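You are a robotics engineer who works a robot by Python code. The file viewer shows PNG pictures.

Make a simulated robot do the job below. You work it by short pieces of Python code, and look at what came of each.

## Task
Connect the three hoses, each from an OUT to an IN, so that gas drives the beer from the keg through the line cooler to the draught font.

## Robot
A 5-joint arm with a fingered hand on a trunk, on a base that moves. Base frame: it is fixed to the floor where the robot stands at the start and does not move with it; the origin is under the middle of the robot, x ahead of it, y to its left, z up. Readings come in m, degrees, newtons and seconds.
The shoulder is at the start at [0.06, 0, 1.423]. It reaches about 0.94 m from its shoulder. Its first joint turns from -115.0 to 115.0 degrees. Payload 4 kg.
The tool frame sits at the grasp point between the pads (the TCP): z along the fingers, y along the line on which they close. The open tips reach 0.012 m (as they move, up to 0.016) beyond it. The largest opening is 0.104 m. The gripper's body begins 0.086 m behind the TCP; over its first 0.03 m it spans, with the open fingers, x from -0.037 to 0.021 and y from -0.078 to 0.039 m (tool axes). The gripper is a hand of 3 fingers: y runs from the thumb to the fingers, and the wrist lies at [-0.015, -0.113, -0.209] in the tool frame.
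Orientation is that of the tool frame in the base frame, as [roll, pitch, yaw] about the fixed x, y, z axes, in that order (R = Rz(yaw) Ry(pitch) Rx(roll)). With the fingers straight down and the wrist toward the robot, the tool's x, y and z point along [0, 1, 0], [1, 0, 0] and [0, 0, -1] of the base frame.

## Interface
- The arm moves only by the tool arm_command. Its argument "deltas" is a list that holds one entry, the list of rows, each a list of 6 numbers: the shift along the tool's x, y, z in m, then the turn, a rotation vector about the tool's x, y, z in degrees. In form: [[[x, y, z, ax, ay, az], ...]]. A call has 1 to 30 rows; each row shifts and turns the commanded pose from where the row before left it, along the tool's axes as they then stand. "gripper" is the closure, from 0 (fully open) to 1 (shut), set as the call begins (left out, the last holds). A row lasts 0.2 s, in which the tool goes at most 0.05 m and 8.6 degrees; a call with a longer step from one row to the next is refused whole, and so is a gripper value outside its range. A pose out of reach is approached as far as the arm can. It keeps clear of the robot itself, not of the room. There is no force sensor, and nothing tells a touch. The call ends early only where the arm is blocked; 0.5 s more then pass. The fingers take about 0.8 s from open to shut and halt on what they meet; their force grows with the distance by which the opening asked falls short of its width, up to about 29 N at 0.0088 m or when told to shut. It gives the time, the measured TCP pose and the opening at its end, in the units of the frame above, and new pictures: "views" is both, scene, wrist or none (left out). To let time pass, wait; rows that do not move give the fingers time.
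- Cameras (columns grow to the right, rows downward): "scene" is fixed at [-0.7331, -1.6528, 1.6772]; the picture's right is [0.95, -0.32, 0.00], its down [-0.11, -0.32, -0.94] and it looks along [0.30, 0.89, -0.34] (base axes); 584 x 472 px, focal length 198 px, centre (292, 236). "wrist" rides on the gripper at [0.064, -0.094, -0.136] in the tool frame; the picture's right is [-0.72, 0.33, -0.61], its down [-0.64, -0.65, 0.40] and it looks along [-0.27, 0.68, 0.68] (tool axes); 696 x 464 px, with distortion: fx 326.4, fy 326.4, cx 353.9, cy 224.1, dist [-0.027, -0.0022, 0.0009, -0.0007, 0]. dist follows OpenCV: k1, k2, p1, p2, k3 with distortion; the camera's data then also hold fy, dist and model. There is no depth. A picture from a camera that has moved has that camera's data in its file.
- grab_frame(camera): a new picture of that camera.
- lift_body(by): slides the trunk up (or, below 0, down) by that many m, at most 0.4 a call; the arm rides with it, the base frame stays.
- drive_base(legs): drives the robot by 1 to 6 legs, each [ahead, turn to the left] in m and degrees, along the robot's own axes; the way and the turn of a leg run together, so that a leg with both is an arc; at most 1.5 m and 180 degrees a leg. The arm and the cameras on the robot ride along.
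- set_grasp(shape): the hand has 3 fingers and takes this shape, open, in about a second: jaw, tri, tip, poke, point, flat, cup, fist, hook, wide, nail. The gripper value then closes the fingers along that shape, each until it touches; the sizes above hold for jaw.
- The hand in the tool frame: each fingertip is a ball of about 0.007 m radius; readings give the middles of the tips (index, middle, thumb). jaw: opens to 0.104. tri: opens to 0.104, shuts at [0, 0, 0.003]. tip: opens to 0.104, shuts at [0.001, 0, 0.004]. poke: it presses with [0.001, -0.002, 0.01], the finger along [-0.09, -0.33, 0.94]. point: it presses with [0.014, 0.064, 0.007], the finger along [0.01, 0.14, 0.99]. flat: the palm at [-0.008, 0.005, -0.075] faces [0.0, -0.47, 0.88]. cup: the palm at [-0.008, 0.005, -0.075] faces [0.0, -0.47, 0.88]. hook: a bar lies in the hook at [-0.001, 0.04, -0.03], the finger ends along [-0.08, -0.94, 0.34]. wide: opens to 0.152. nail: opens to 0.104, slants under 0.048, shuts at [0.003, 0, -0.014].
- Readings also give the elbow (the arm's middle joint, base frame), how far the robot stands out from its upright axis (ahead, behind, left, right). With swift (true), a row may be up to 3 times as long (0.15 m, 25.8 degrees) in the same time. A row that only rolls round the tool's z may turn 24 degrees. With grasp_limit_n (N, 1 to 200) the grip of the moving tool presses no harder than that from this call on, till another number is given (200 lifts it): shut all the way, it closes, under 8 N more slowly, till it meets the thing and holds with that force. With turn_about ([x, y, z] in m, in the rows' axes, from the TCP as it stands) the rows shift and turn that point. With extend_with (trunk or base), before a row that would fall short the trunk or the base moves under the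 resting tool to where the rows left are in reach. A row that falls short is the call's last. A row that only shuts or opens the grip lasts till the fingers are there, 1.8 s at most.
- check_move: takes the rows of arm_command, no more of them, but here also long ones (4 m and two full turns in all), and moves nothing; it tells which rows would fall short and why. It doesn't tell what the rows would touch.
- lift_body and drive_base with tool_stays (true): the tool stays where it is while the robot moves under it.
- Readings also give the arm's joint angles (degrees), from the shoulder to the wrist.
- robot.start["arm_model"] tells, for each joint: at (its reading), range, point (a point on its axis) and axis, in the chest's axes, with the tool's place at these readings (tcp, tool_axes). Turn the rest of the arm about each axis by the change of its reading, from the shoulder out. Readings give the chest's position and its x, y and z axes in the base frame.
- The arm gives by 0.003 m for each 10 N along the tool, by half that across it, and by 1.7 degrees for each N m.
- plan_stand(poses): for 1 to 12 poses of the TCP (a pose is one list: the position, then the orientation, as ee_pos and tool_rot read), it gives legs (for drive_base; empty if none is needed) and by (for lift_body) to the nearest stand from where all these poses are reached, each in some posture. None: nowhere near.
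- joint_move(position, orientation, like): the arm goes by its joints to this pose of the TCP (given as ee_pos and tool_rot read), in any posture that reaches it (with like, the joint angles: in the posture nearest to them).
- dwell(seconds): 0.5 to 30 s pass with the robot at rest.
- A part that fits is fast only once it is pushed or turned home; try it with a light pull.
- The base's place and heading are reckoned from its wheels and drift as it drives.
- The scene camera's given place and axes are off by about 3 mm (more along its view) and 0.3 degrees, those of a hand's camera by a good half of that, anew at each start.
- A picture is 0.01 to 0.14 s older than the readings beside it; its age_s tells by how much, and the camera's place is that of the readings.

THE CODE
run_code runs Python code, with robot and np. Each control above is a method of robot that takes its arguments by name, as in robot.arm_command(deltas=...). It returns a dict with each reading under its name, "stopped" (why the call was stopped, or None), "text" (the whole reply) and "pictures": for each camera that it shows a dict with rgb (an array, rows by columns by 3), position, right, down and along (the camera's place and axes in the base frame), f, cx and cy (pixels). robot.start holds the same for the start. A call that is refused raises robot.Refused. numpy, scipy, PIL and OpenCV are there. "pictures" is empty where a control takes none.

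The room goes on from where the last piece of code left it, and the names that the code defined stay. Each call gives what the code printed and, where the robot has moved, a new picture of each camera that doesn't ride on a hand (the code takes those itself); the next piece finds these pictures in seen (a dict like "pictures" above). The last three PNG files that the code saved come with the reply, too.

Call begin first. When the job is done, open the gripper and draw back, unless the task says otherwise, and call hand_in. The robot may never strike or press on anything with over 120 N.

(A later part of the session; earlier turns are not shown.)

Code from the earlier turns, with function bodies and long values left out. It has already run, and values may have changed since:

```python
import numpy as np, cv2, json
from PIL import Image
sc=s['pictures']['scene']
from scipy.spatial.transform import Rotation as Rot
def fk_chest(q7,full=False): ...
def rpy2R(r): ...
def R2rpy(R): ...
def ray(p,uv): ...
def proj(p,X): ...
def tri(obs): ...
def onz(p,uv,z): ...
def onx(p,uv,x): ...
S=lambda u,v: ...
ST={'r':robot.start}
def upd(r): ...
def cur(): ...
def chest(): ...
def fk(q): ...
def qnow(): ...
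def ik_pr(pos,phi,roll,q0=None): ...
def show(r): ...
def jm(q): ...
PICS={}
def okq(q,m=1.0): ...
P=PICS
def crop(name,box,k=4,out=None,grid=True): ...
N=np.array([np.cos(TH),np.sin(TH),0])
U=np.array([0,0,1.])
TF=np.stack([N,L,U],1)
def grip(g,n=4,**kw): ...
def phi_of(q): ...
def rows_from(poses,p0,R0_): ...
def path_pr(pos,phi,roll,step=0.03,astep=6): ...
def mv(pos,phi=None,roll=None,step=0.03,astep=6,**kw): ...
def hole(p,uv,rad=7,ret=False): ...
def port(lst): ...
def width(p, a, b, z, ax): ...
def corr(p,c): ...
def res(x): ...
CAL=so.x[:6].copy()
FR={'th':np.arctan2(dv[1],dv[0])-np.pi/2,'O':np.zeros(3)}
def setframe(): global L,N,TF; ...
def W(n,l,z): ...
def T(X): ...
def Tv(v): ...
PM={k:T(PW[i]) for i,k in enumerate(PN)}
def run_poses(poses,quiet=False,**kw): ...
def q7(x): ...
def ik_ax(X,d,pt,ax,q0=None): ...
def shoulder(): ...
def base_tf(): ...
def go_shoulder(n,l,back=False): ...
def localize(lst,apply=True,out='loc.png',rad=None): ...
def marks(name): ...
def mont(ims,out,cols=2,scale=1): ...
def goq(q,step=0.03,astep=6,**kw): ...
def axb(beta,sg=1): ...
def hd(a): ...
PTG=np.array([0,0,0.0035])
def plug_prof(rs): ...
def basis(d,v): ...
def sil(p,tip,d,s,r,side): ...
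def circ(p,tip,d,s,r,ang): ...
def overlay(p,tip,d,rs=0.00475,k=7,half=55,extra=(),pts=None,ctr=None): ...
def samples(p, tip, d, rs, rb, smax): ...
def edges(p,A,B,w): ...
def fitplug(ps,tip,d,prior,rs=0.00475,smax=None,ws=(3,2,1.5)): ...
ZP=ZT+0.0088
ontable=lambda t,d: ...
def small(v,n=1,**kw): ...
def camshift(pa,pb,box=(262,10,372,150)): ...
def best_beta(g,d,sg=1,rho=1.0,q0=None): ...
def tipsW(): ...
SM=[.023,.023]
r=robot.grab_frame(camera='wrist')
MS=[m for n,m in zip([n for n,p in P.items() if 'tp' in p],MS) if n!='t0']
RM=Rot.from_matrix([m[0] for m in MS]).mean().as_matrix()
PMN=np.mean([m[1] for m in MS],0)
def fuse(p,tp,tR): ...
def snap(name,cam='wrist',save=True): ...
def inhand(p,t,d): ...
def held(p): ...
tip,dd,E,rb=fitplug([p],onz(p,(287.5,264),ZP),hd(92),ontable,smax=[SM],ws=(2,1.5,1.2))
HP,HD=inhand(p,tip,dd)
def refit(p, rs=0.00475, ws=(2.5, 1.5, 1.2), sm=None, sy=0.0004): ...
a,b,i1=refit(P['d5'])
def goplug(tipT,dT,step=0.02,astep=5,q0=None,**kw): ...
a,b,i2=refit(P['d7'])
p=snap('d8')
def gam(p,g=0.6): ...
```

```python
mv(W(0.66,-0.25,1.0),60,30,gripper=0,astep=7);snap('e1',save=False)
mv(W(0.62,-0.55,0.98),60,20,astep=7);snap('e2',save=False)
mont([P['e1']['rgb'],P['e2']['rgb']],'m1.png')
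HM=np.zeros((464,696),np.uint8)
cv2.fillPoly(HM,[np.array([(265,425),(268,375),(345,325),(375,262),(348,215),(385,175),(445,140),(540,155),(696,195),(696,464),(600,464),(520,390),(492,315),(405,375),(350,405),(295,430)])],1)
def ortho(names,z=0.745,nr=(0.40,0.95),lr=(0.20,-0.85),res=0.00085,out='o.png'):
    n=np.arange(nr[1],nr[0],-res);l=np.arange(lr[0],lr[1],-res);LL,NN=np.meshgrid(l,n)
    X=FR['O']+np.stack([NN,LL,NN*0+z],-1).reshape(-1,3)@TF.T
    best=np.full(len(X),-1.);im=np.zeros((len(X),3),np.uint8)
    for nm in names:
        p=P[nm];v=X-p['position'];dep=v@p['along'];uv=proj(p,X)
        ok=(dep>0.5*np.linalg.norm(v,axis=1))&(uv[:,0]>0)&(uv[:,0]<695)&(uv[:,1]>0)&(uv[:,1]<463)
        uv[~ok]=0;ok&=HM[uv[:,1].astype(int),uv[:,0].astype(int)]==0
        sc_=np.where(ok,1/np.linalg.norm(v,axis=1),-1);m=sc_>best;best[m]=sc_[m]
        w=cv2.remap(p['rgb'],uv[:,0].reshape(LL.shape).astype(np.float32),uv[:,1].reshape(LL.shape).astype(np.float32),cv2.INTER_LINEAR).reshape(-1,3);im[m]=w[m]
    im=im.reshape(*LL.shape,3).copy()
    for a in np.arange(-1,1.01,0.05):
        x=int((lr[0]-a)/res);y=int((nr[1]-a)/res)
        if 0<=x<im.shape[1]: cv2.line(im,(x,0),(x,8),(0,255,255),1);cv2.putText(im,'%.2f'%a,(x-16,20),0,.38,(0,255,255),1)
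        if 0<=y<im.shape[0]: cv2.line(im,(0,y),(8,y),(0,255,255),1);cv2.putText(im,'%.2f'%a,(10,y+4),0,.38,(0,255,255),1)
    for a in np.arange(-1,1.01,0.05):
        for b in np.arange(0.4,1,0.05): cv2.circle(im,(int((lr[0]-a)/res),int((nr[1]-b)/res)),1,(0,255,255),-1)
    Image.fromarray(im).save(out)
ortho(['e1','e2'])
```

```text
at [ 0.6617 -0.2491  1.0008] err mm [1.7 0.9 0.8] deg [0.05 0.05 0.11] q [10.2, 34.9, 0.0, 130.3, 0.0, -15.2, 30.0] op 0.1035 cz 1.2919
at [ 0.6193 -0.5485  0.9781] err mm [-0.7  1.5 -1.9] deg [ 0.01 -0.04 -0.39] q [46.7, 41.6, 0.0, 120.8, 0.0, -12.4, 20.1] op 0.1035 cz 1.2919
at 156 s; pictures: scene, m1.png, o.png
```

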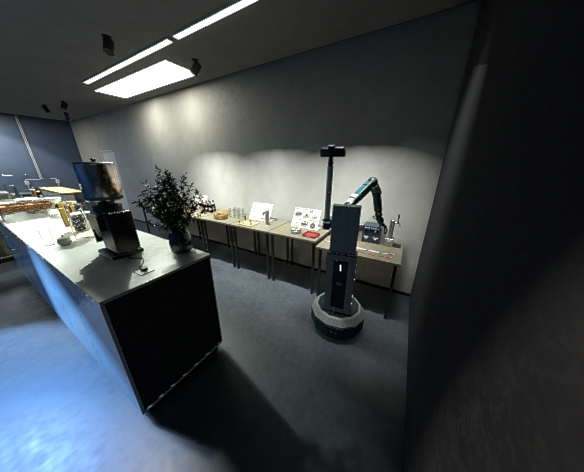

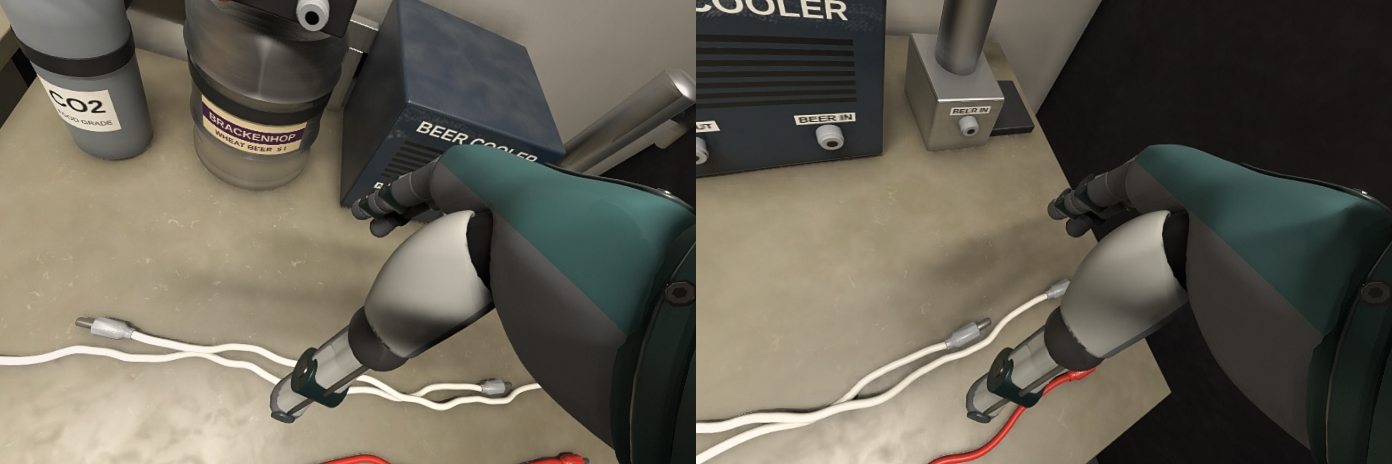

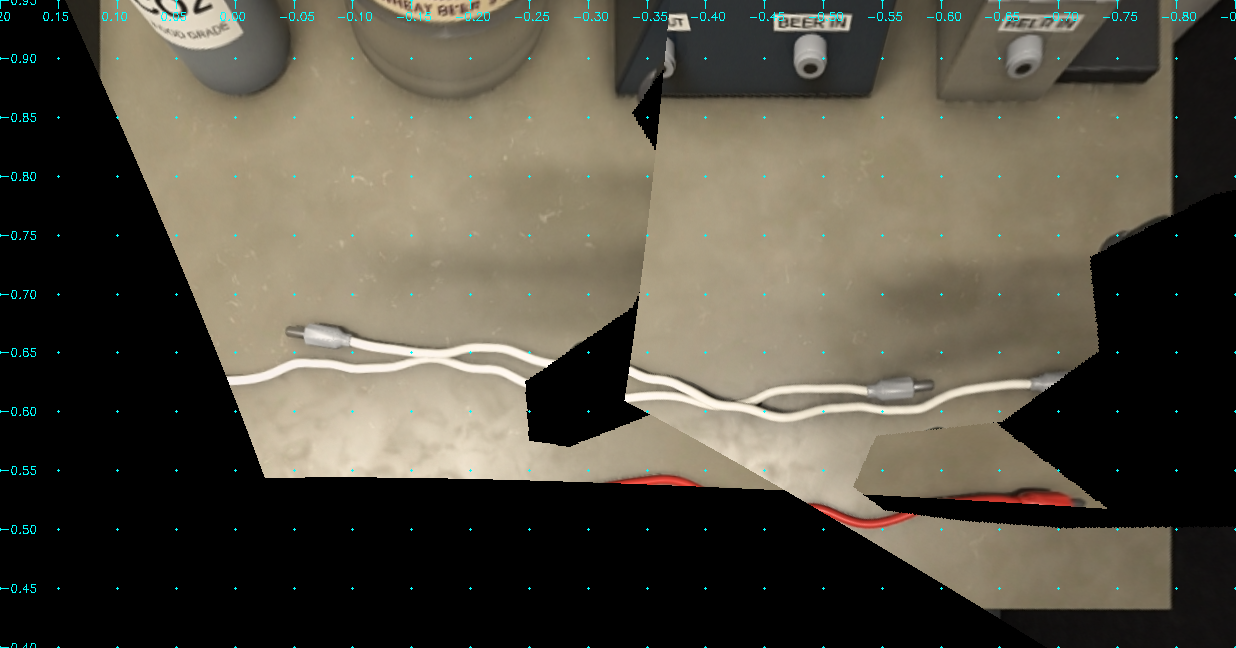

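```python
def patch(p,n0,n1,l0,l1,z,res=0.0006):
    n=np.arange(n0,n1,res);l=np.arange(l0,l1,res);LL,NN=np.meshgrid(l,n)
    X=FR['O']+np.stack([NN,LL,NN*0+z],-1).reshape(-1,3)@TF.T;uv=proj(p,X).astype(np.float32)
    g=cv2.cvtColor(p['rgb'],cv2.COLOR_RGB2GRAY).astype(np.float32)
    w=cv2.remap(g,uv[:,0].reshape(LL.shape),uv[:,1].reshape(LL.shape),cv2.INTER_LINEAR)
    return cv2.GaussianBlur(w,(0,0),1.5)-cv2.GaussianBlur(w,(0,0),6)
zs=np.arange(0.728,0.752,0.0005)
for a,b,box in[('e1','d3',(0.72,0.82,-0.08,0.05)),('e1','d1',(0.72,0.82,-0.08,0.05)),('e1','c1',(0.72,0.82,-0.08,0.05)),('d7','d3',(0.72,0.82,-0.06,0.0)),('d8','d2',(0.76,0.82,-0.14,-0.04)),('c2','d2',(0.72,0.82,-0.08,0.05))]:
    c=[np.corrcoef(patch(P[a],*box,z).ravel(),patch(P[b],*box,z).ravel())[0,1] for z in zs];print(a,b,zs[np.argmax(c)],max(c))
ims=[]
for n,ft in[('d3',[[0.0089,0.0243,0.0041],[-0.0092,0.0248,0.0042],[0.0004,-0.0242,0.0033]]),('d4',[[0.0069,0.0124,0.0044],[-0.0082,0.0129,0.0031],[-0.0017,-0.0142,0.0025]])]:
    p=P[n];ex=[]
    for f in ft:
        c=p['tp']+p['tR']@np.array(f);v=p['position']-c;v/=np.linalg.norm(v);a,b=basis(v,U);t=np.linspace(0,6.3,30)
        ex.append(c+0.007*(np.outer(np.cos(t),a)+np.outer(np.sin(t),b)))
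    ims.append(overlay(gam(p),*held(p),extra=ex,k=6,ctr=(335,280)))
mont(ims,'m1.png')
```

```text
e1 d3 0.7399999999999987 0.2576017135197551
e1 d1 0.7374999999999989 0.2714112582893877
e1 c1 0.736499999999999 0.4026353969747188
d7 d3 0.7404999999999986 0.6517819097307077
d8 d2 0.7414999999999985 0.08219045420923186
c2 d2 0.7424999999999984 0.07290665793171941
at 156 s; pictures: m1.png
```

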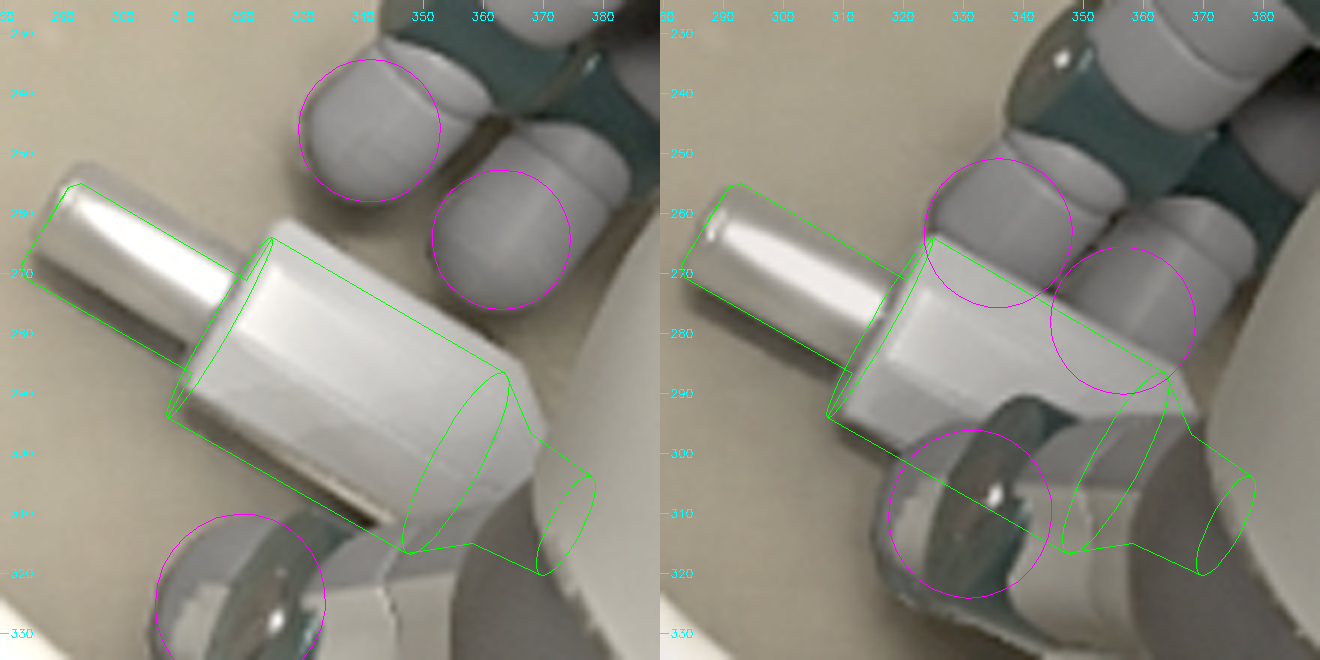

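```python
ZT=0.7405;ZP=ZT+0.0085
def plug_prof(rs): return [(0,rs-0.0008),(0.0008,rs),(0.018,rs),(0.018,0.009),(0.044,0.009),(0.049,0.0056),(0.056,0.005)]
def hdg(d): t=Tv(d);return np.degrees(np.arctan2(t[1],t[0]))
def plug_from(p,uvt,uvb,rs=0.00475,sm=None,ws=(2,1.5,1.2),k=6,half=55):
    t=onz(p,uvt,ZP);b=onz(p,uvb,ZP);d=(t-b)/np.linalg.norm(t-b)
    return plug_ref(p,t,d,rs,sm,ws,k,half)
def plug_ref(p,t,d,rs=0.00475,sm=None,ws=(3,2,1.5),k=6,half=55):
    t,d,E,rb=fitplug([p],t,d,ontable,rs=rs,smax=[sm or (1,1)],ws=ws);print('plug',T(t),'hdg',round(hdg(d),1),rb)
    d[2]=0;return t,d/np.linalg.norm(d),overlay(p,t,d,rs=rs,pts=E[0],k=k,half=half)
tipW,dW,i1=plug_from(P['e1'],(76,321),(134,334))
upd(robot.set_grasp(shape='tip'))
g=tipW-dW*0.033
Q0=[-10,75,0,100,0,-35,25]
BETA=best_beta(g,dW,rho=0,q0=Q0);print(BETA)
q,e=ik_ax(g+U*0.10,dW,PTG,axb(BETA),Q0);goq(q,gripper=0.67,astep=7)
q,e=ik_ax(g+U*0.02,dW,PTG,axb(BETA));goq(q,step=0.02)
p=snap('f1');t2,d2,i2=plug_ref(p,tipW,dW,sm=SM);print(T(tipsW()))
mont([i1,i2],'m1.png')
```

```text
plug [ 0.6686 -0.0451  0.749 ] hdg 81.6 [0.0085]
24.109909356618402
at [ 0.6618 -0.0781  0.8572] err mm [-1.8  1.   5. ] deg [ 0.06 -0.2   0.01] q [-10.1, 65.7, 0.0, 117.2, 0.0, -46.3, 36.7] op 0.0325 cz 1.292
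at [ 0.6618 -0.0779  0.7718] err mm [-1.8  1.3 -0.4] deg [ 0.15 -0.27 -0.03] q [-10.1, 80.3, 0.0, 105.1, 0.0, -48.9, 36.7] op 0.0325 cz 1.292
plug [ 0.6685 -0.0455  0.749 ] hdg 83.0 [0.0093]
[[ 0.6859 -0.0801  0.7677]
 [ 0.6538 -0.104   0.8115]
 [ 0.637  -0.0727  0.7687]]
at 163 s; pictures: scene, f1.png, m1.png
```

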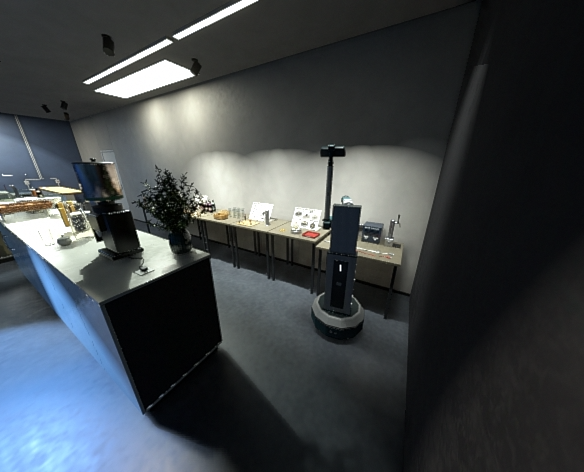

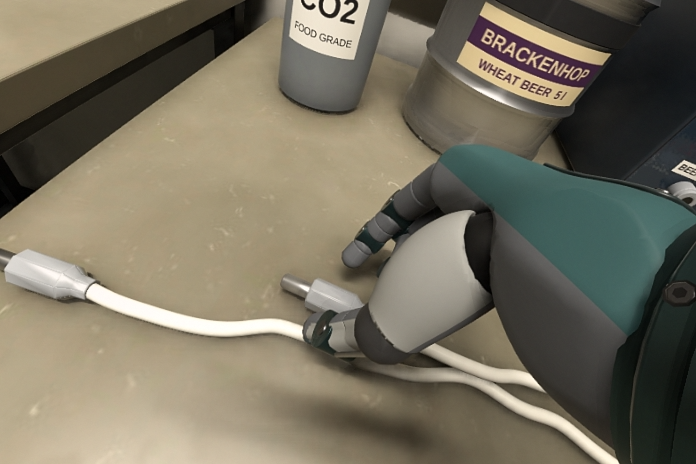

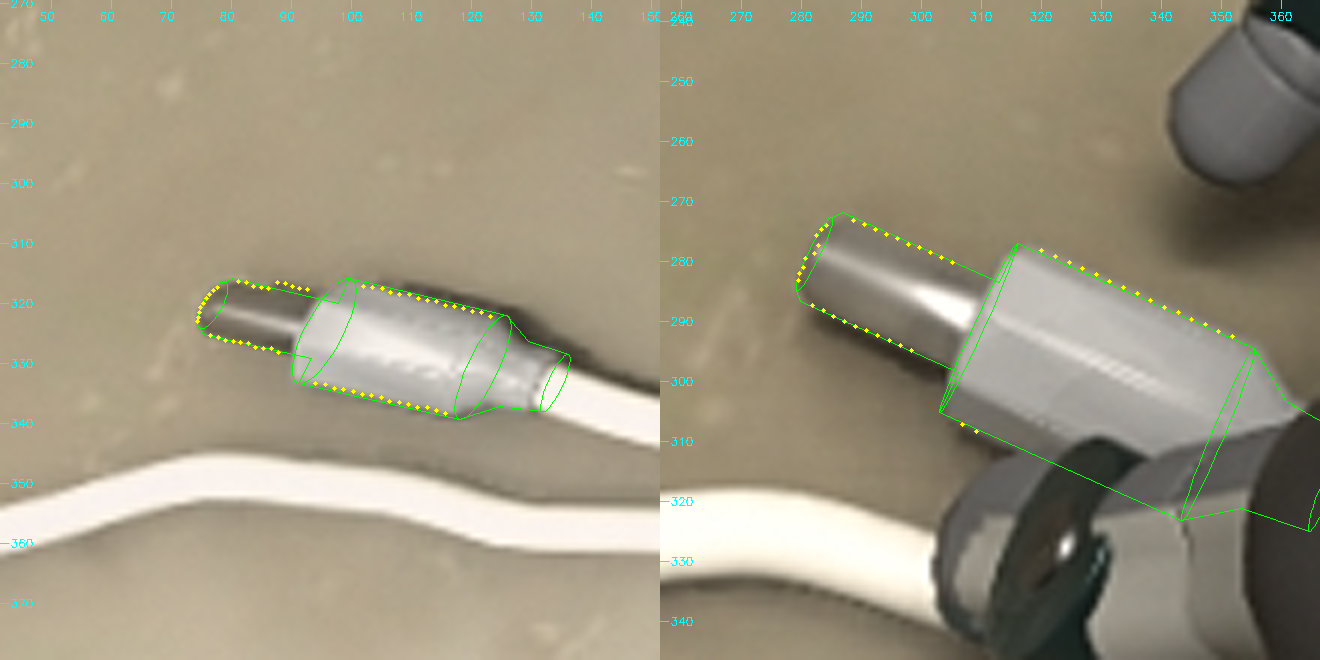

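```python
tipW,dW=t2,d2
yW=np.cross(dW,U)
g=tipW-dW*0.033+yW*0.003
def goto_tool(X,d,pt,ax,**kw):
    q,e=ik_ax(X,d,pt,ax)
    if e>3e-4: raise Exception(f'no ik {q} {e}')
    return goq(q,**kw)
goto_tool(g+U*0.012,dW,PTG,axb(BETA),step=0.01,gripper=0.74);print(T(tipsW())[[0,2]])
goto_tool(g+U*0.001,dW,PTG,axb(BETA),step=0.006);print(T(tipsW())[[0,2]])
for i in range(2):
    r=small((0,0,-0.002));print(T(cur()[0]),T(tipsW())[[0,2]],r['fingertips'])
p=snap('f2');t3,d3,i2=plug_ref(p,tipW,dW,sm=SM,k=8)
Image.fromarray(i2).save('m1.png')
```

```text
at [ 0.6668 -0.0795  0.7645] err mm [-0.3  0.5  0.3] deg [-0.13  0.37 -0.07] q [-9.8, 82.4, 0.0, 103.6, 0.0, -51.8, 34.3] op 0.0273 cz 1.292
[[ 0.6846 -0.0794  0.7635]
 [ 0.6495 -0.076   0.7626]]
at [ 0.667  -0.0798  0.7596] err mm [-0.1  0.3  6.4] deg [ 0.14  0.1  -0.09] q [-9.8, 83.6, 0.0, 102.5, 0.0, -52.1, 34.5] op 0.028 cz 1.2918
[[ 0.6867 -0.0805  0.7572]
 [ 0.6459 -0.0763  0.7563]]
[ 0.6659 -0.0795  0.7589] [[ 0.6856 -0.0802  0.7564]
 [ 0.6448 -0.076   0.7557]] [[0.0001, 0.0195, 0.0039], [-0.0094, -0.0039, -0.0471], [-0.0001, -0.0215, 0.0022]]
[ 0.6653 -0.0796  0.7587] [[ 0.6851 -0.0804  0.7562]
 [ 0.6455 -0.0766  0.7552]] [[0.0001, 0.0195, 0.0039], [-0.0094, -0.0039, -0.0471], [-0.0005, -0.0202, 0.0025]]
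plug [ 0.668  -0.0449  0.749 ] hdg 83.9 [0.0091]
at 165 s; pictures: scene, f2.png, m1.png
```

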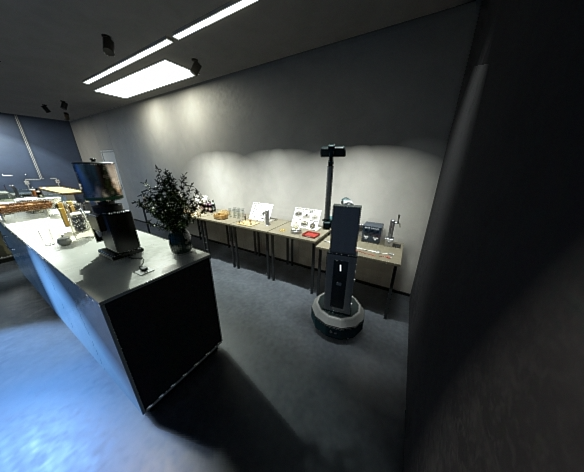

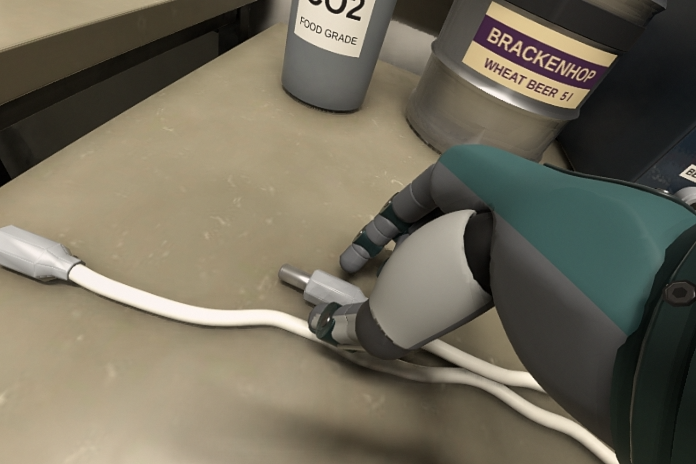

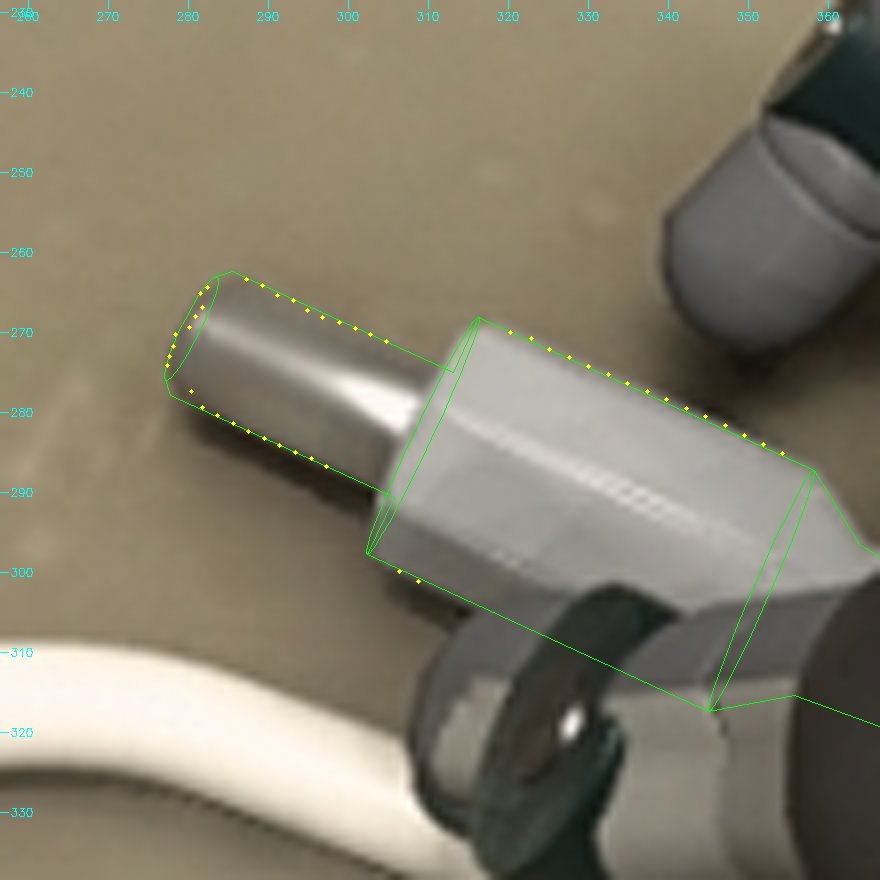

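```python
r=small((0,0,0.035),3);print(T(cur()[0]))
goto_tool(W(0.680,-0.022,0.775),dW,PTG,axb(BETA),step=0.02)
goto_tool(W(0.680,-0.022,0.7492),dW,PTG,axb(BETA),step=0.01);print(T(tipsW())[[0,2]])
r=small((-0.035,0,0),4);print(T(tipsW())[[0,2]])
r=small((0.004,0,0.03),2)
goto_tool(g+U*0.025,dW,PTG,axb(BETA),step=0.02)
p=snap('f3');t3,d3,i2=plug_ref(p,tipW,dW,sm=SM,k=6)
```

```text
[ 0.6678 -0.0821  0.785 ]
at [ 0.6773 -0.0213  0.7769] err mm [-2.8  2.2 -1.3] deg [-0.06  0.08  0.27] q [-15.0, 78.4, 0.0, 97.9, 0.0, -34.2, 41.1] op 0.0283 cz 1.2924
at [ 0.6823 -0.0235  0.7541] err mm [ 2.2 -0.   1.7] deg [-0.19 -0.09  0.09] q [-14.7, 82.2, 0.0, 93.9, 0.0, -34.1, 40.8] op 0.0284 cz 1.2925
[[ 0.7015 -0.0241  0.7486]
 [ 0.6613 -0.0195  0.7544]]
[[ 0.6665 -0.0258  0.7486]
 [ 0.6253 -0.0216  0.7559]]
at [ 0.6682 -0.0802  0.7771] err mm [ 1.1 -0.2 -0.1] deg [ 0.03  0.   -0.29] q [-9.6, 80.4, 0.0, 105.4, 0.0, -51.9, 34.4] op 0.0293 cz 1.2924
plug [ 0.6684 -0.0453  0.749 ] hdg 81.8 [0.0092]
at 173 s; pictures: scene, f3.png
```

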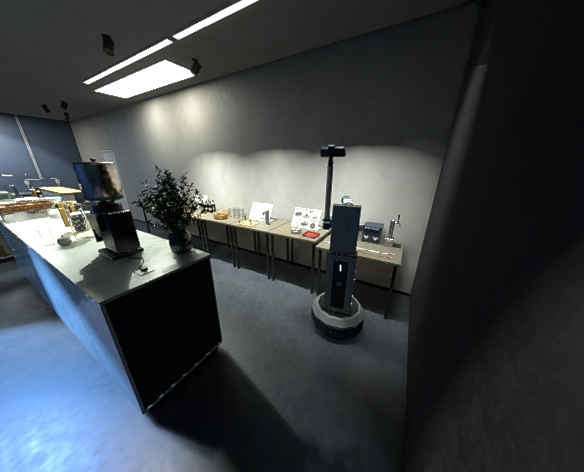

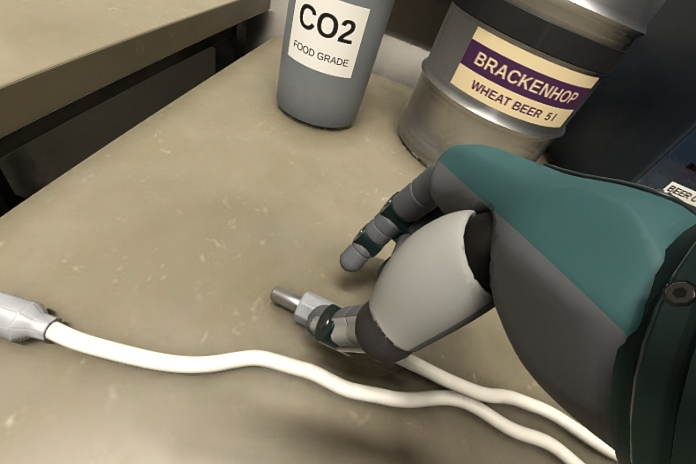

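```python
tipW,dW=t3,hd(83)
g=tipW-dW*0.033+yW*0.001
goto_tool(g+U*0.004,dW,PTG,axb(BETA),step=0.008);print(T(tipsW())[[0,2]])
for i in range(3):
    r=small((0,0,-0.0022));print(T(cur()[0]),T(tipsW())[[0,2]].ravel(),r['fingertips'])
p=snap('f4',save=False);t3,d3,i1=plug_ref(p,tipW,dW,sm=SM,k=6)
r=grip(1.0,n=5,grasp_limit_n=15);print(r['opening'],r['fingertips'],T(tipsW())[[0,2]])
p=snap('f5');t4,d4,i2=plug_ref(p,t3,d3,sm=SM,k=6,ws=(4,3,2,1.5))
mont([i1,i2],'m1.png');print(inhand(p,t4,d4))
```

```text
at [ 0.6674 -0.0787  0.7567] err mm [2.4 0.9 0.5] deg [ 0.1  -0.23 -0.04] q [-9.9, 83.9, 0.0, 102.2, 0.0, -52.2, 34.6] op 0.0293 cz 1.2924
[[ 0.6891 -0.0802  0.7544]
 [ 0.6466 -0.0747  0.7536]]
[ 0.6656 -0.0774  0.7553] [ 0.6873 -0.0789  0.753   0.6448 -0.0734  0.7522] [[-0.0004, 0.0215, 0.0037], [-0.0094, -0.0039, -0.0471], [0.0005, -0.0213, 0.0023]]
[ 0.6673 -0.08    0.7528] [ 0.689  -0.0816  0.7505  0.6465 -0.0759  0.7497] [[-0.0004, 0.0215, 0.0037], [-0.0094, -0.0039, -0.0471], [0.0005, -0.0213, 0.0023]]
[ 0.6661 -0.0787  0.7542] [ 0.6877 -0.0803  0.7518  0.6453 -0.0746  0.7512] [[-0.0004, 0.0215, 0.0037], [-0.0094, -0.0039, -0.0471], [0.0005, -0.0213, 0.0023]]
plug [ 0.6686 -0.0442  0.749 ] hdg 83.1 [0.0092]
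0.0149 [[0.0002, 0.0134, 0.0037], [-0.0075, -0.0029, -0.0571], [0.0018, -0.0135, 0.0029]] [[ 0.6802 -0.0792  0.7495]
 [ 0.6536 -0.0747  0.7495]]
plug [ 0.6674 -0.0453  0.7489] hdg 86.3 [0.0097]
(array([ 0.0299, -0.0028,  0.0167]), array([ 0.9119, -0.0602,  0.4059]))
at 178 s; pictures: scene, f5.png, m1.png
```

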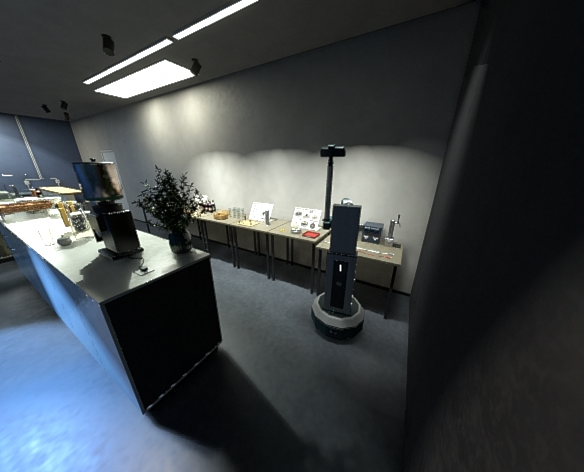

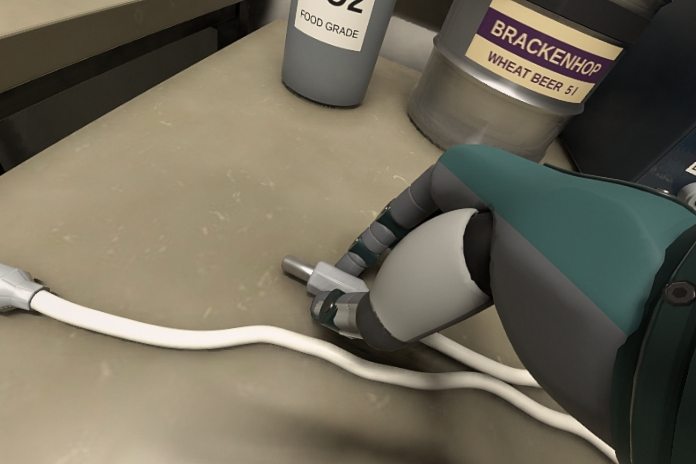

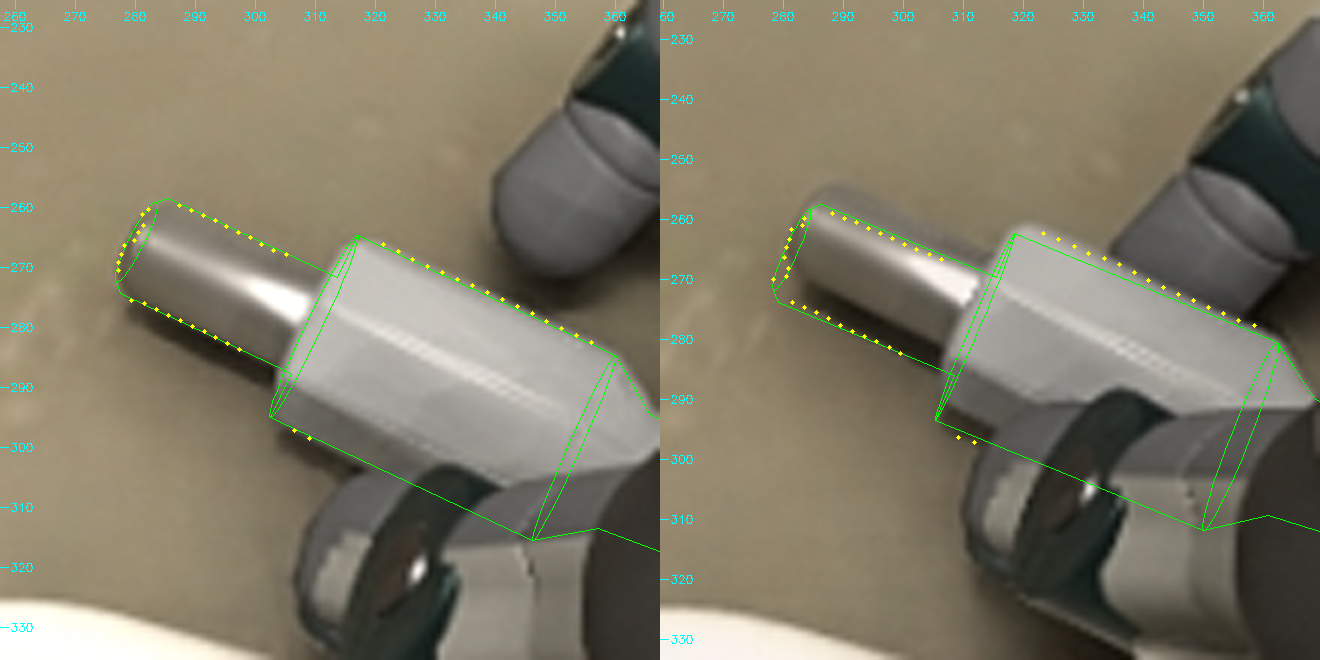

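```python
HP,HD=inhand(p,onz(p,(282.3,262.5),ZP),hd(83));print(HP,HD)
BOX=(265,235,385,325)
def cc(n,k=4,box=None):
    im=crop(gam(P[n],0.75),box or BOX,k);cv2.putText(im,n,(5,im.shape[0]-8),0,.6,(255,255,0),1);return im
def st(): r=ST['r'];print('t',r['t'],'op',r['opening'],r['fingertips'])
r=small((0,0,0.03),3);snap('g1',save=False);st()
goplug((0.72,-0.14,0.785),45);snap('g2',save=False);st()
goplug((0.74,-0.19,0.785),0);snap('g3');st()
upd(robot.dwell(seconds=5));snap('g4',save=False);st()
upd(robot.dwell(seconds=10));snap('g5',save=False);st()
mont([cc(n) for n in('f5','g1','g2','g3','g4','g5')],'m1.png',cols=3)
```

```text
[ 0.0303 -0.001   0.017 ] [ 0.9123 -0.0027  0.4095]
t 179.1 op 0.0131 [[0.0, 0.0144, 0.004], [-0.0083, -0.0017, -0.059], [0.0002, -0.0136, 0.0028]]
at [ 0.6952 -0.1656  0.7856] err mm [-1.8  0.4 -1.8] deg [-0.13  0.19  0.24] q [1.4, 73.5, 0.0, 101.7, 0.0, -18.8, 66.2] op 0.013 cz 1.2925
t 182.6 op 0.013 [[0.0, 0.0144, 0.004], [-0.0083, -0.0017, -0.059], [0.0005, -0.0141, 0.0034]]
at [ 0.708  -0.1922  0.7878] err mm [2.6 0.5 1.2] deg [-0.15 -0.03 -0.05] q [3.3, 73.6, 0.0, 102.1, 0.0, -14.9, 112.4] op 0.0126 cz 1.2925
t 185.1 op 0.0126 [[0.0003, 0.014, 0.0043], [-0.0083, -0.0017, -0.059], [0.0007, -0.0139, 0.0037]]
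t 190.6 op 0.0144 [[0.0003, 0.014, 0.0043], [-0.0083, -0.0017, -0.059], [0.0021, -0.0151, 0.0027]]
t 200.9 op 0.014 [[0.0004, 0.0145, 0.0038], [-0.0083, -0.0017, -0.059], [-0.0019, -0.0138, 0.0021]]
at 201 s; pictures: scene, g3.png, m1.png
```

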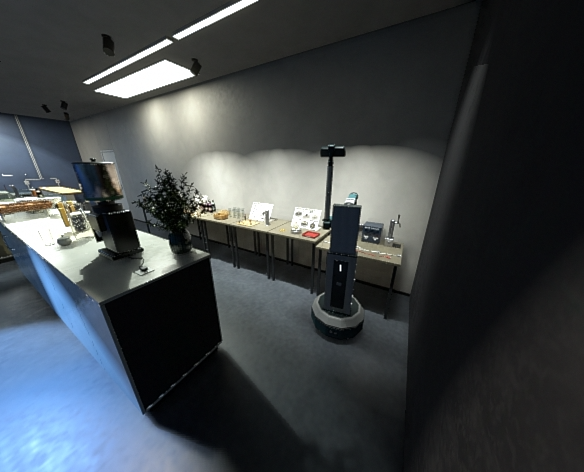

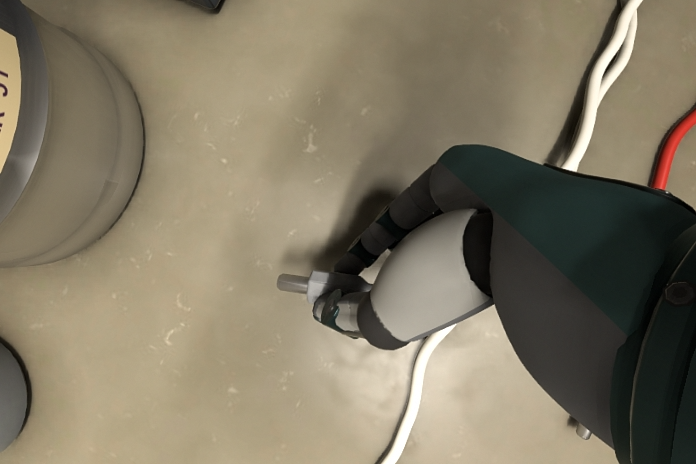

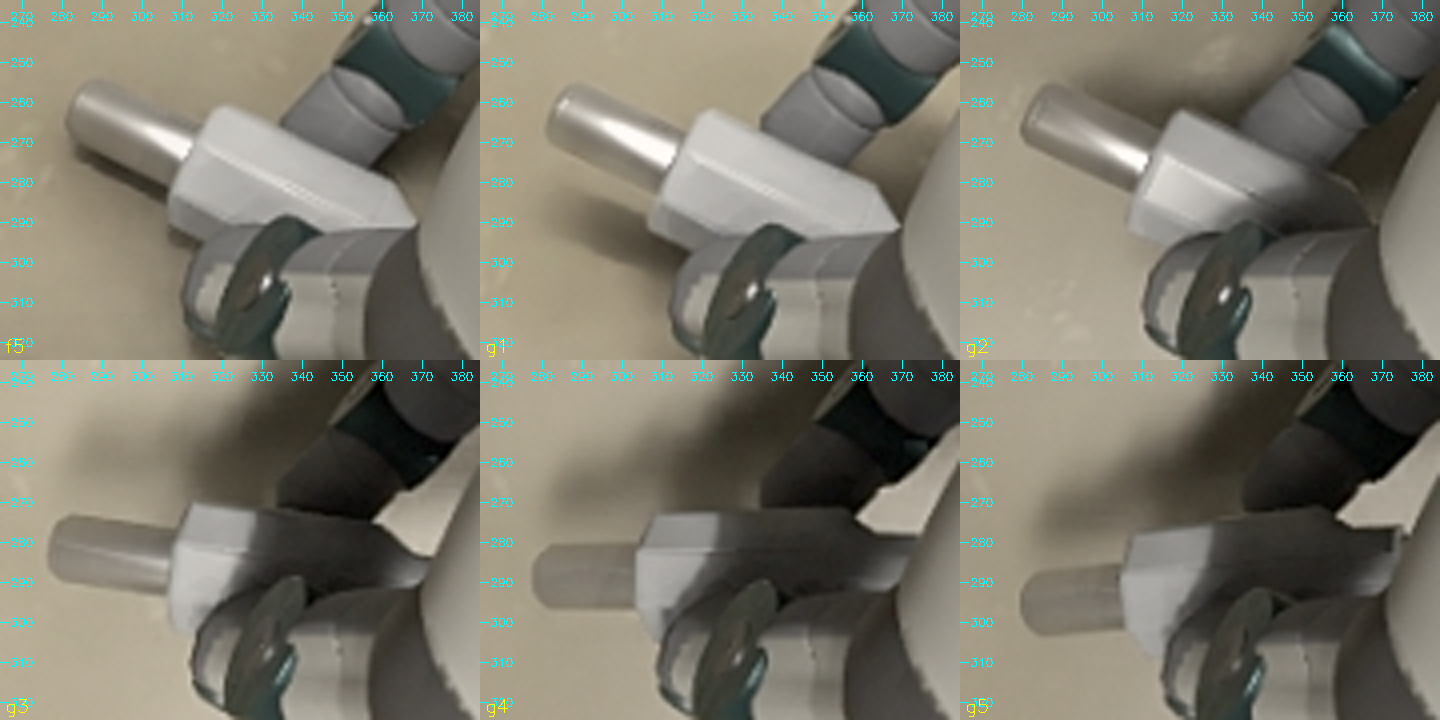

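```python
goplug((0.72,-0.11,0.785),50)
goplug((0.70,-0.06,0.775),84);snap('g6',save=False)
goplug((0.70,-0.06,0.757),84,step=0.006);snap('g7',save=False)
r=grip(0.67,n=3)
r=small((0,0,0.08),3);snap('g8')
mont([cc(n) for n in('g6','g7','g8')],'m1.png',cols=3)
mv(W(0.60,-0.2,0.95),55,10,astep=7)
```

```text
at [ 0.698  -0.1399  0.7875] err mm [-1.3 -2.   0.1] deg [-0.13  0.05  0.1 ] q [-1.5, 73.7, 0.0, 100.5, 0.0, -18.6, 64.1] op 0.0132 cz 1.2925
at [ 0.6978 -0.0934  0.7778] err mm [ 1.2  1.  -0.4] deg [ 0.14 -0.1  -0.12] q [-7.4, 84.3, 0.0, 102.0, 0.0, -61.3, 29.3] op 0.0142 cz 1.2925
at [ 0.6962 -0.0948  0.761 ] err mm [-0.4 -0.4  0.8] deg [ 0.24 -0.06 -0.12] q [-7.4, 87.1, 0.0, 99.4, 0.0, -61.5, 29.4] op 0.0142 cz 1.2925
at [ 0.6026 -0.1988  0.9503] err mm [2.6 1.2 0.3] deg [-0.22  0.08  0.3 ] q [1.5, 42.4, 0.0, 138.3, 0.0, -35.6, 9.9] op 0.0345 cz 1.2925
at 217 s; pictures: scene, g8.png, m1.png
```

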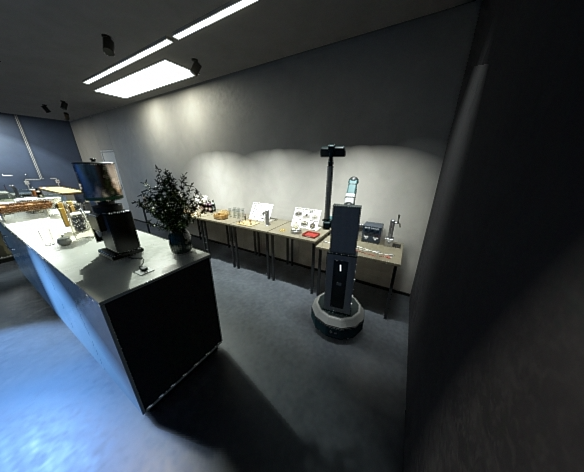

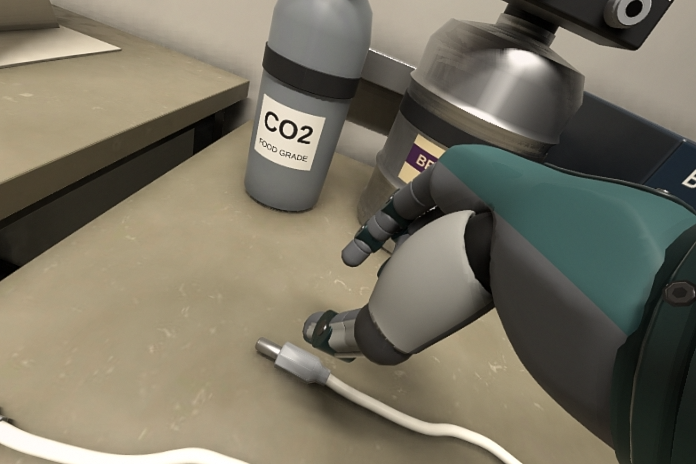

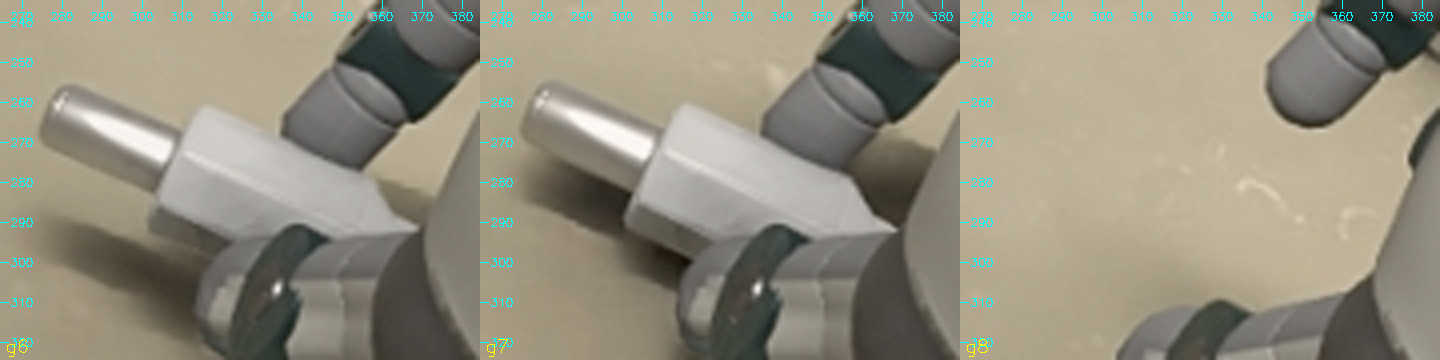

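```python
ZT=0.7413;ZP=ZT+0.0085
tipW,dW,i1=plug_from(P['g8'],(258,344),(328,377))
g=tipW-dW*0.031;yW=np.cross(dW,U);print(T(g),T(g-yW*0.48))
def go_base(n,l,hfin):
    # shoulder to (n,l), ending at heading hfin (table frame)
    b,h=base_tf();a1=np.radians(hfin);v=np.array([n-0.06*np.cos(a1),l-0.06*np.sin(a1)])-b;d=np.linalg.norm(v);a=np.degrees(np.arctan2(v[1],v[0]))
    wrap=lambda x:(x+180)%360-180
    if abs(wrap(a-h))+abs(wrap(hfin-a))>abs(wrap(a+180-h))+abs(wrap(hfin-a-180)): a+=180;d=-d
    legs=[[0,wrap(a-h)],[d,0],[0,wrap(hfin-a)]];print(np.round(legs,3).tolist());return legs
def drive(legs,**kw):
    r=upd(robot.drive_base(legs=np.array(legs,float).tolist(),**kw));print(r['stopped'],base_tf(),shoulder(),T(cur()[0]));return r
print(base_tf())
for uv in[S(355,640),S(358,712),S(318,690),S(400,632),S(432,638),S(752,890)]: print(T(onz(sc,uv,0)))
Image.fromarray(i1).save('m1.png')
```

```text
plug [ 0.7016 -0.0569  0.7498] hdg 90.0 [0.0089]
[ 0.7017 -0.0879  0.7498] [ 0.2217 -0.0881  0.7498]
(array([ 0.1522, -0.2892]), np.float64(10.038571817544984))
[0.9913 0.2535 0.    ]
[0.686  0.1272 0.    ]
[0.7264 0.2485 0.    ]
[1.0878 0.1615 0.    ]
[1.0992 0.0759 0.    ]
[ 0.4954 -0.7602  0.    ]
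at 217 s; pictures: m1.png
```

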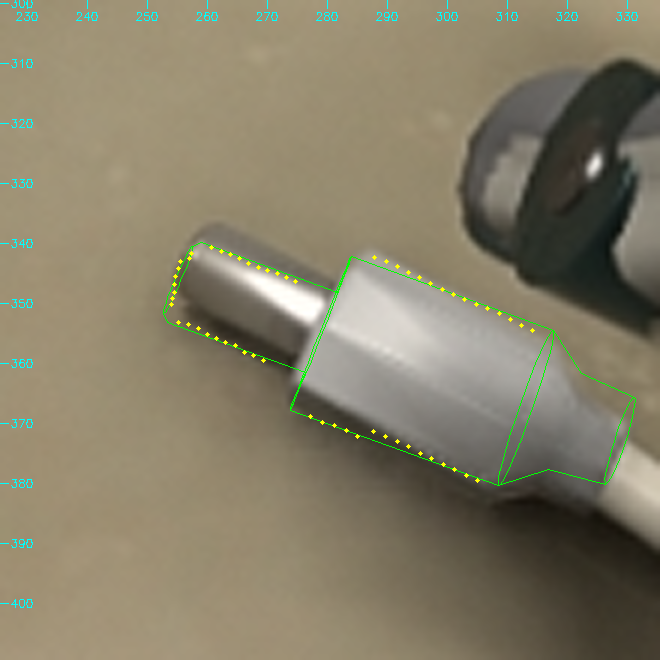

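```python
def plug_man(p,uvt,uvb,z=None):
    z=z or ZP;t=onz(p,uvt,z);b=onz(p,uvb,z);d=(t-b);ln=np.linalg.norm(d);d/=ln
    print('plug tip',T(t),'hdg',round(hdg(d),1),'len',round(ln,4));return t,d
tipW,dW=plug_man(P['g8'],(258,343.5),(327.5,377.5));tipT=T(tipW);hT=hdg(dW)
mv(W(0.56,-0.48,1.0),55,10,astep=7)
drive(go_base(0.225,-0.06,10))
upd(robot.set_grasp(shape='tri'))
mv(W(0.70,-0.17,1.06),45,70,astep=7);snap('h1',save=False)
mv(W(0.74,-0.22,1.05),55,80,astep=7);snap('h2',save=False)
mv(W(0.70,-0.42,0.92),45,50,astep=7);snap('h3',save=False)
mont([marks(n) for n in('h1','h2','h3')],'m1.png')
```

```text
plug tip [ 0.7043 -0.0578  0.7498] hdg 83.5 len 0.0552
at [ 0.5574 -0.4808  0.9991] err mm [-2.6 -0.8 -0.9] deg [-0.36 -0.23 -0.16] q [43.4, 32.7, 0.0, 141.1, 0.0, -29.2, 9.7] op 0.0345 cz 1.2925
[[0.0, 76.417], [0.219, 0.0], [0.0, -76.456]]
None (array([ 0.1558, -0.0631]), np.float64(8.630002203420073)) [ 0.2151 -0.0541  1.2929] [ 0.5566 -0.2654  0.9994]
at [ 0.6997 -0.1683  1.0579] err mm [-0.3  1.7 -2.1] deg [0.09 0.26 0.11] q [26.5, 31.7, 0.0, 134.9, 0.0, -31.4, 69.9] op 0.0956 cz 1.2929
at [ 0.7388 -0.2205  1.0514] err mm [-1.2 -0.5  1.4] deg [ 0.04  0.08 -0.02] q [30.3, 35.3, 0.0, 120.5, 0.0, -10.7, 80.0] op 0.0956 cz 1.2929
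at [ 0.6972 -0.4225  0.9196] err mm [-2.8 -2.5 -0.4] deg [-0.14 -0.03 -0.18] q [49.4, 60.8, 0.0, 103.4, 0.0, -29.4, 49.8] op 0.0956 cz 1.2929
at 238 s; pictures: scene, m1.png
```

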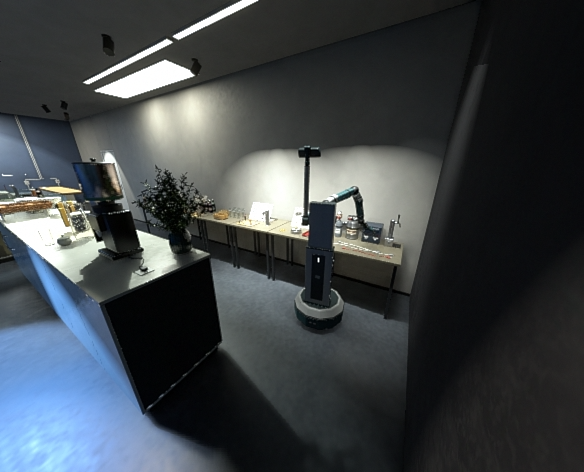

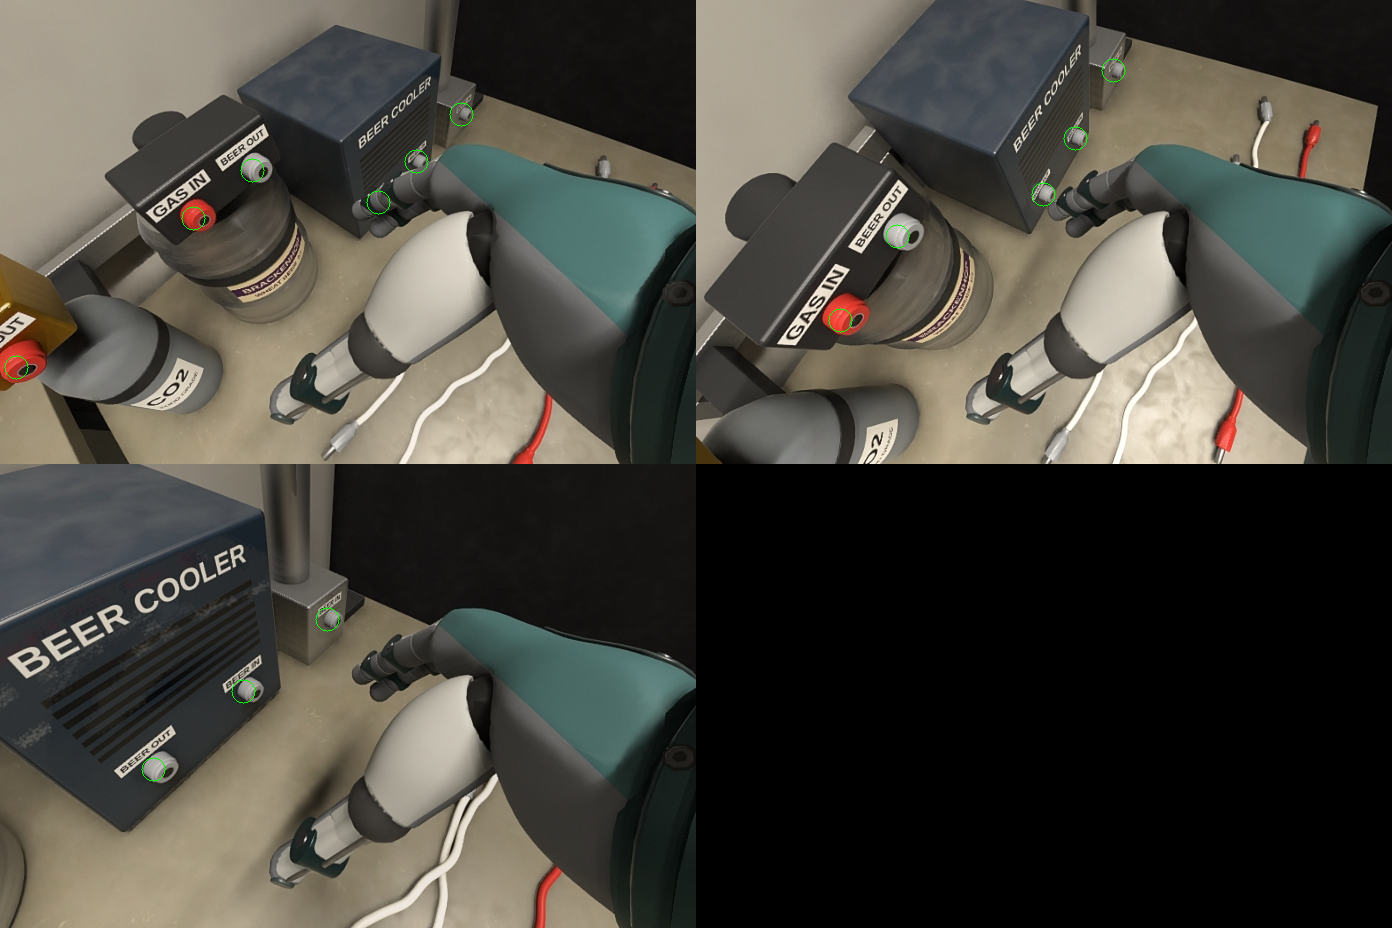

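```python
localize([('h1','GO',(29,369)),('h1','GI',(206,221)),('h1','KO',(265,173)),('h2','GI',(160,320)),('h2','KO',(218,236)),('h3','CO',(167,308)),('h3','CI',(256,229)),('h3','FI',(336,157))])
tipW=W(*tipT);dW=hd(hT);g=tipW-dW*0.031
Q0=[10,75,0,100,0,-35,0]
BETA=best_beta(g,dW,rho=1.5,q0=Q0);print(BETA,shoulder())
q,e=ik_ax(g+U*0.12,dW,PTG,axb(BETA),Q0);goq(q,gripper=0.68,astep=7)
goto_tool(g+U*0.02,dW,PTG,axb(BETA),step=0.02);p=snap('h4');print(T(tipsW()))
Image.fromarray(overlay(gam(p,.75),tipW,dW,k=8)).save('m1.png')
```

```text
shift mm [-10.6097  -4.8258  -0.3381] deg -0.5799201531756875 sd [0.3515 0.3153 1.2379 0.2978] res [[0.7, -0.6], [0.7, -0.6], [0.7, -0.6], [-0.7, -0.1], [-0.5, -0.1], [-0.5, 0.6], [-0.5, 0.5], [-0.2, 0.4]] chi 5.1235454815385655
0.5578437207522922 [ 0.2232 -0.0558  1.2929]
at [ 0.7021 -0.0894  0.8731] err mm [ 1.5 -0.7 -0.2] deg [-0.18 -0.17  0.16] q [15.2, 59.4, 0.0, 118.8, 0.0, -36.8, 0.7] op 0.0327 cz 1.2929
at [ 0.7034 -0.087   0.773 ] err mm [ 2.7  1.7 -0.3] deg [ 0.03 -0.11 -0.03] q [15.0, 76.3, 0.0, 106.0, 0.0, -40.4, 1.0] op 0.0327 cz 1.2929
[[ 0.7271 -0.0821  0.7699]
 [ 0.7251 -0.0985  0.7691]
 [ 0.6791 -0.0841  0.7699]]
at 245 s; pictures: scene, loc.png, h4.png, m1.png
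```

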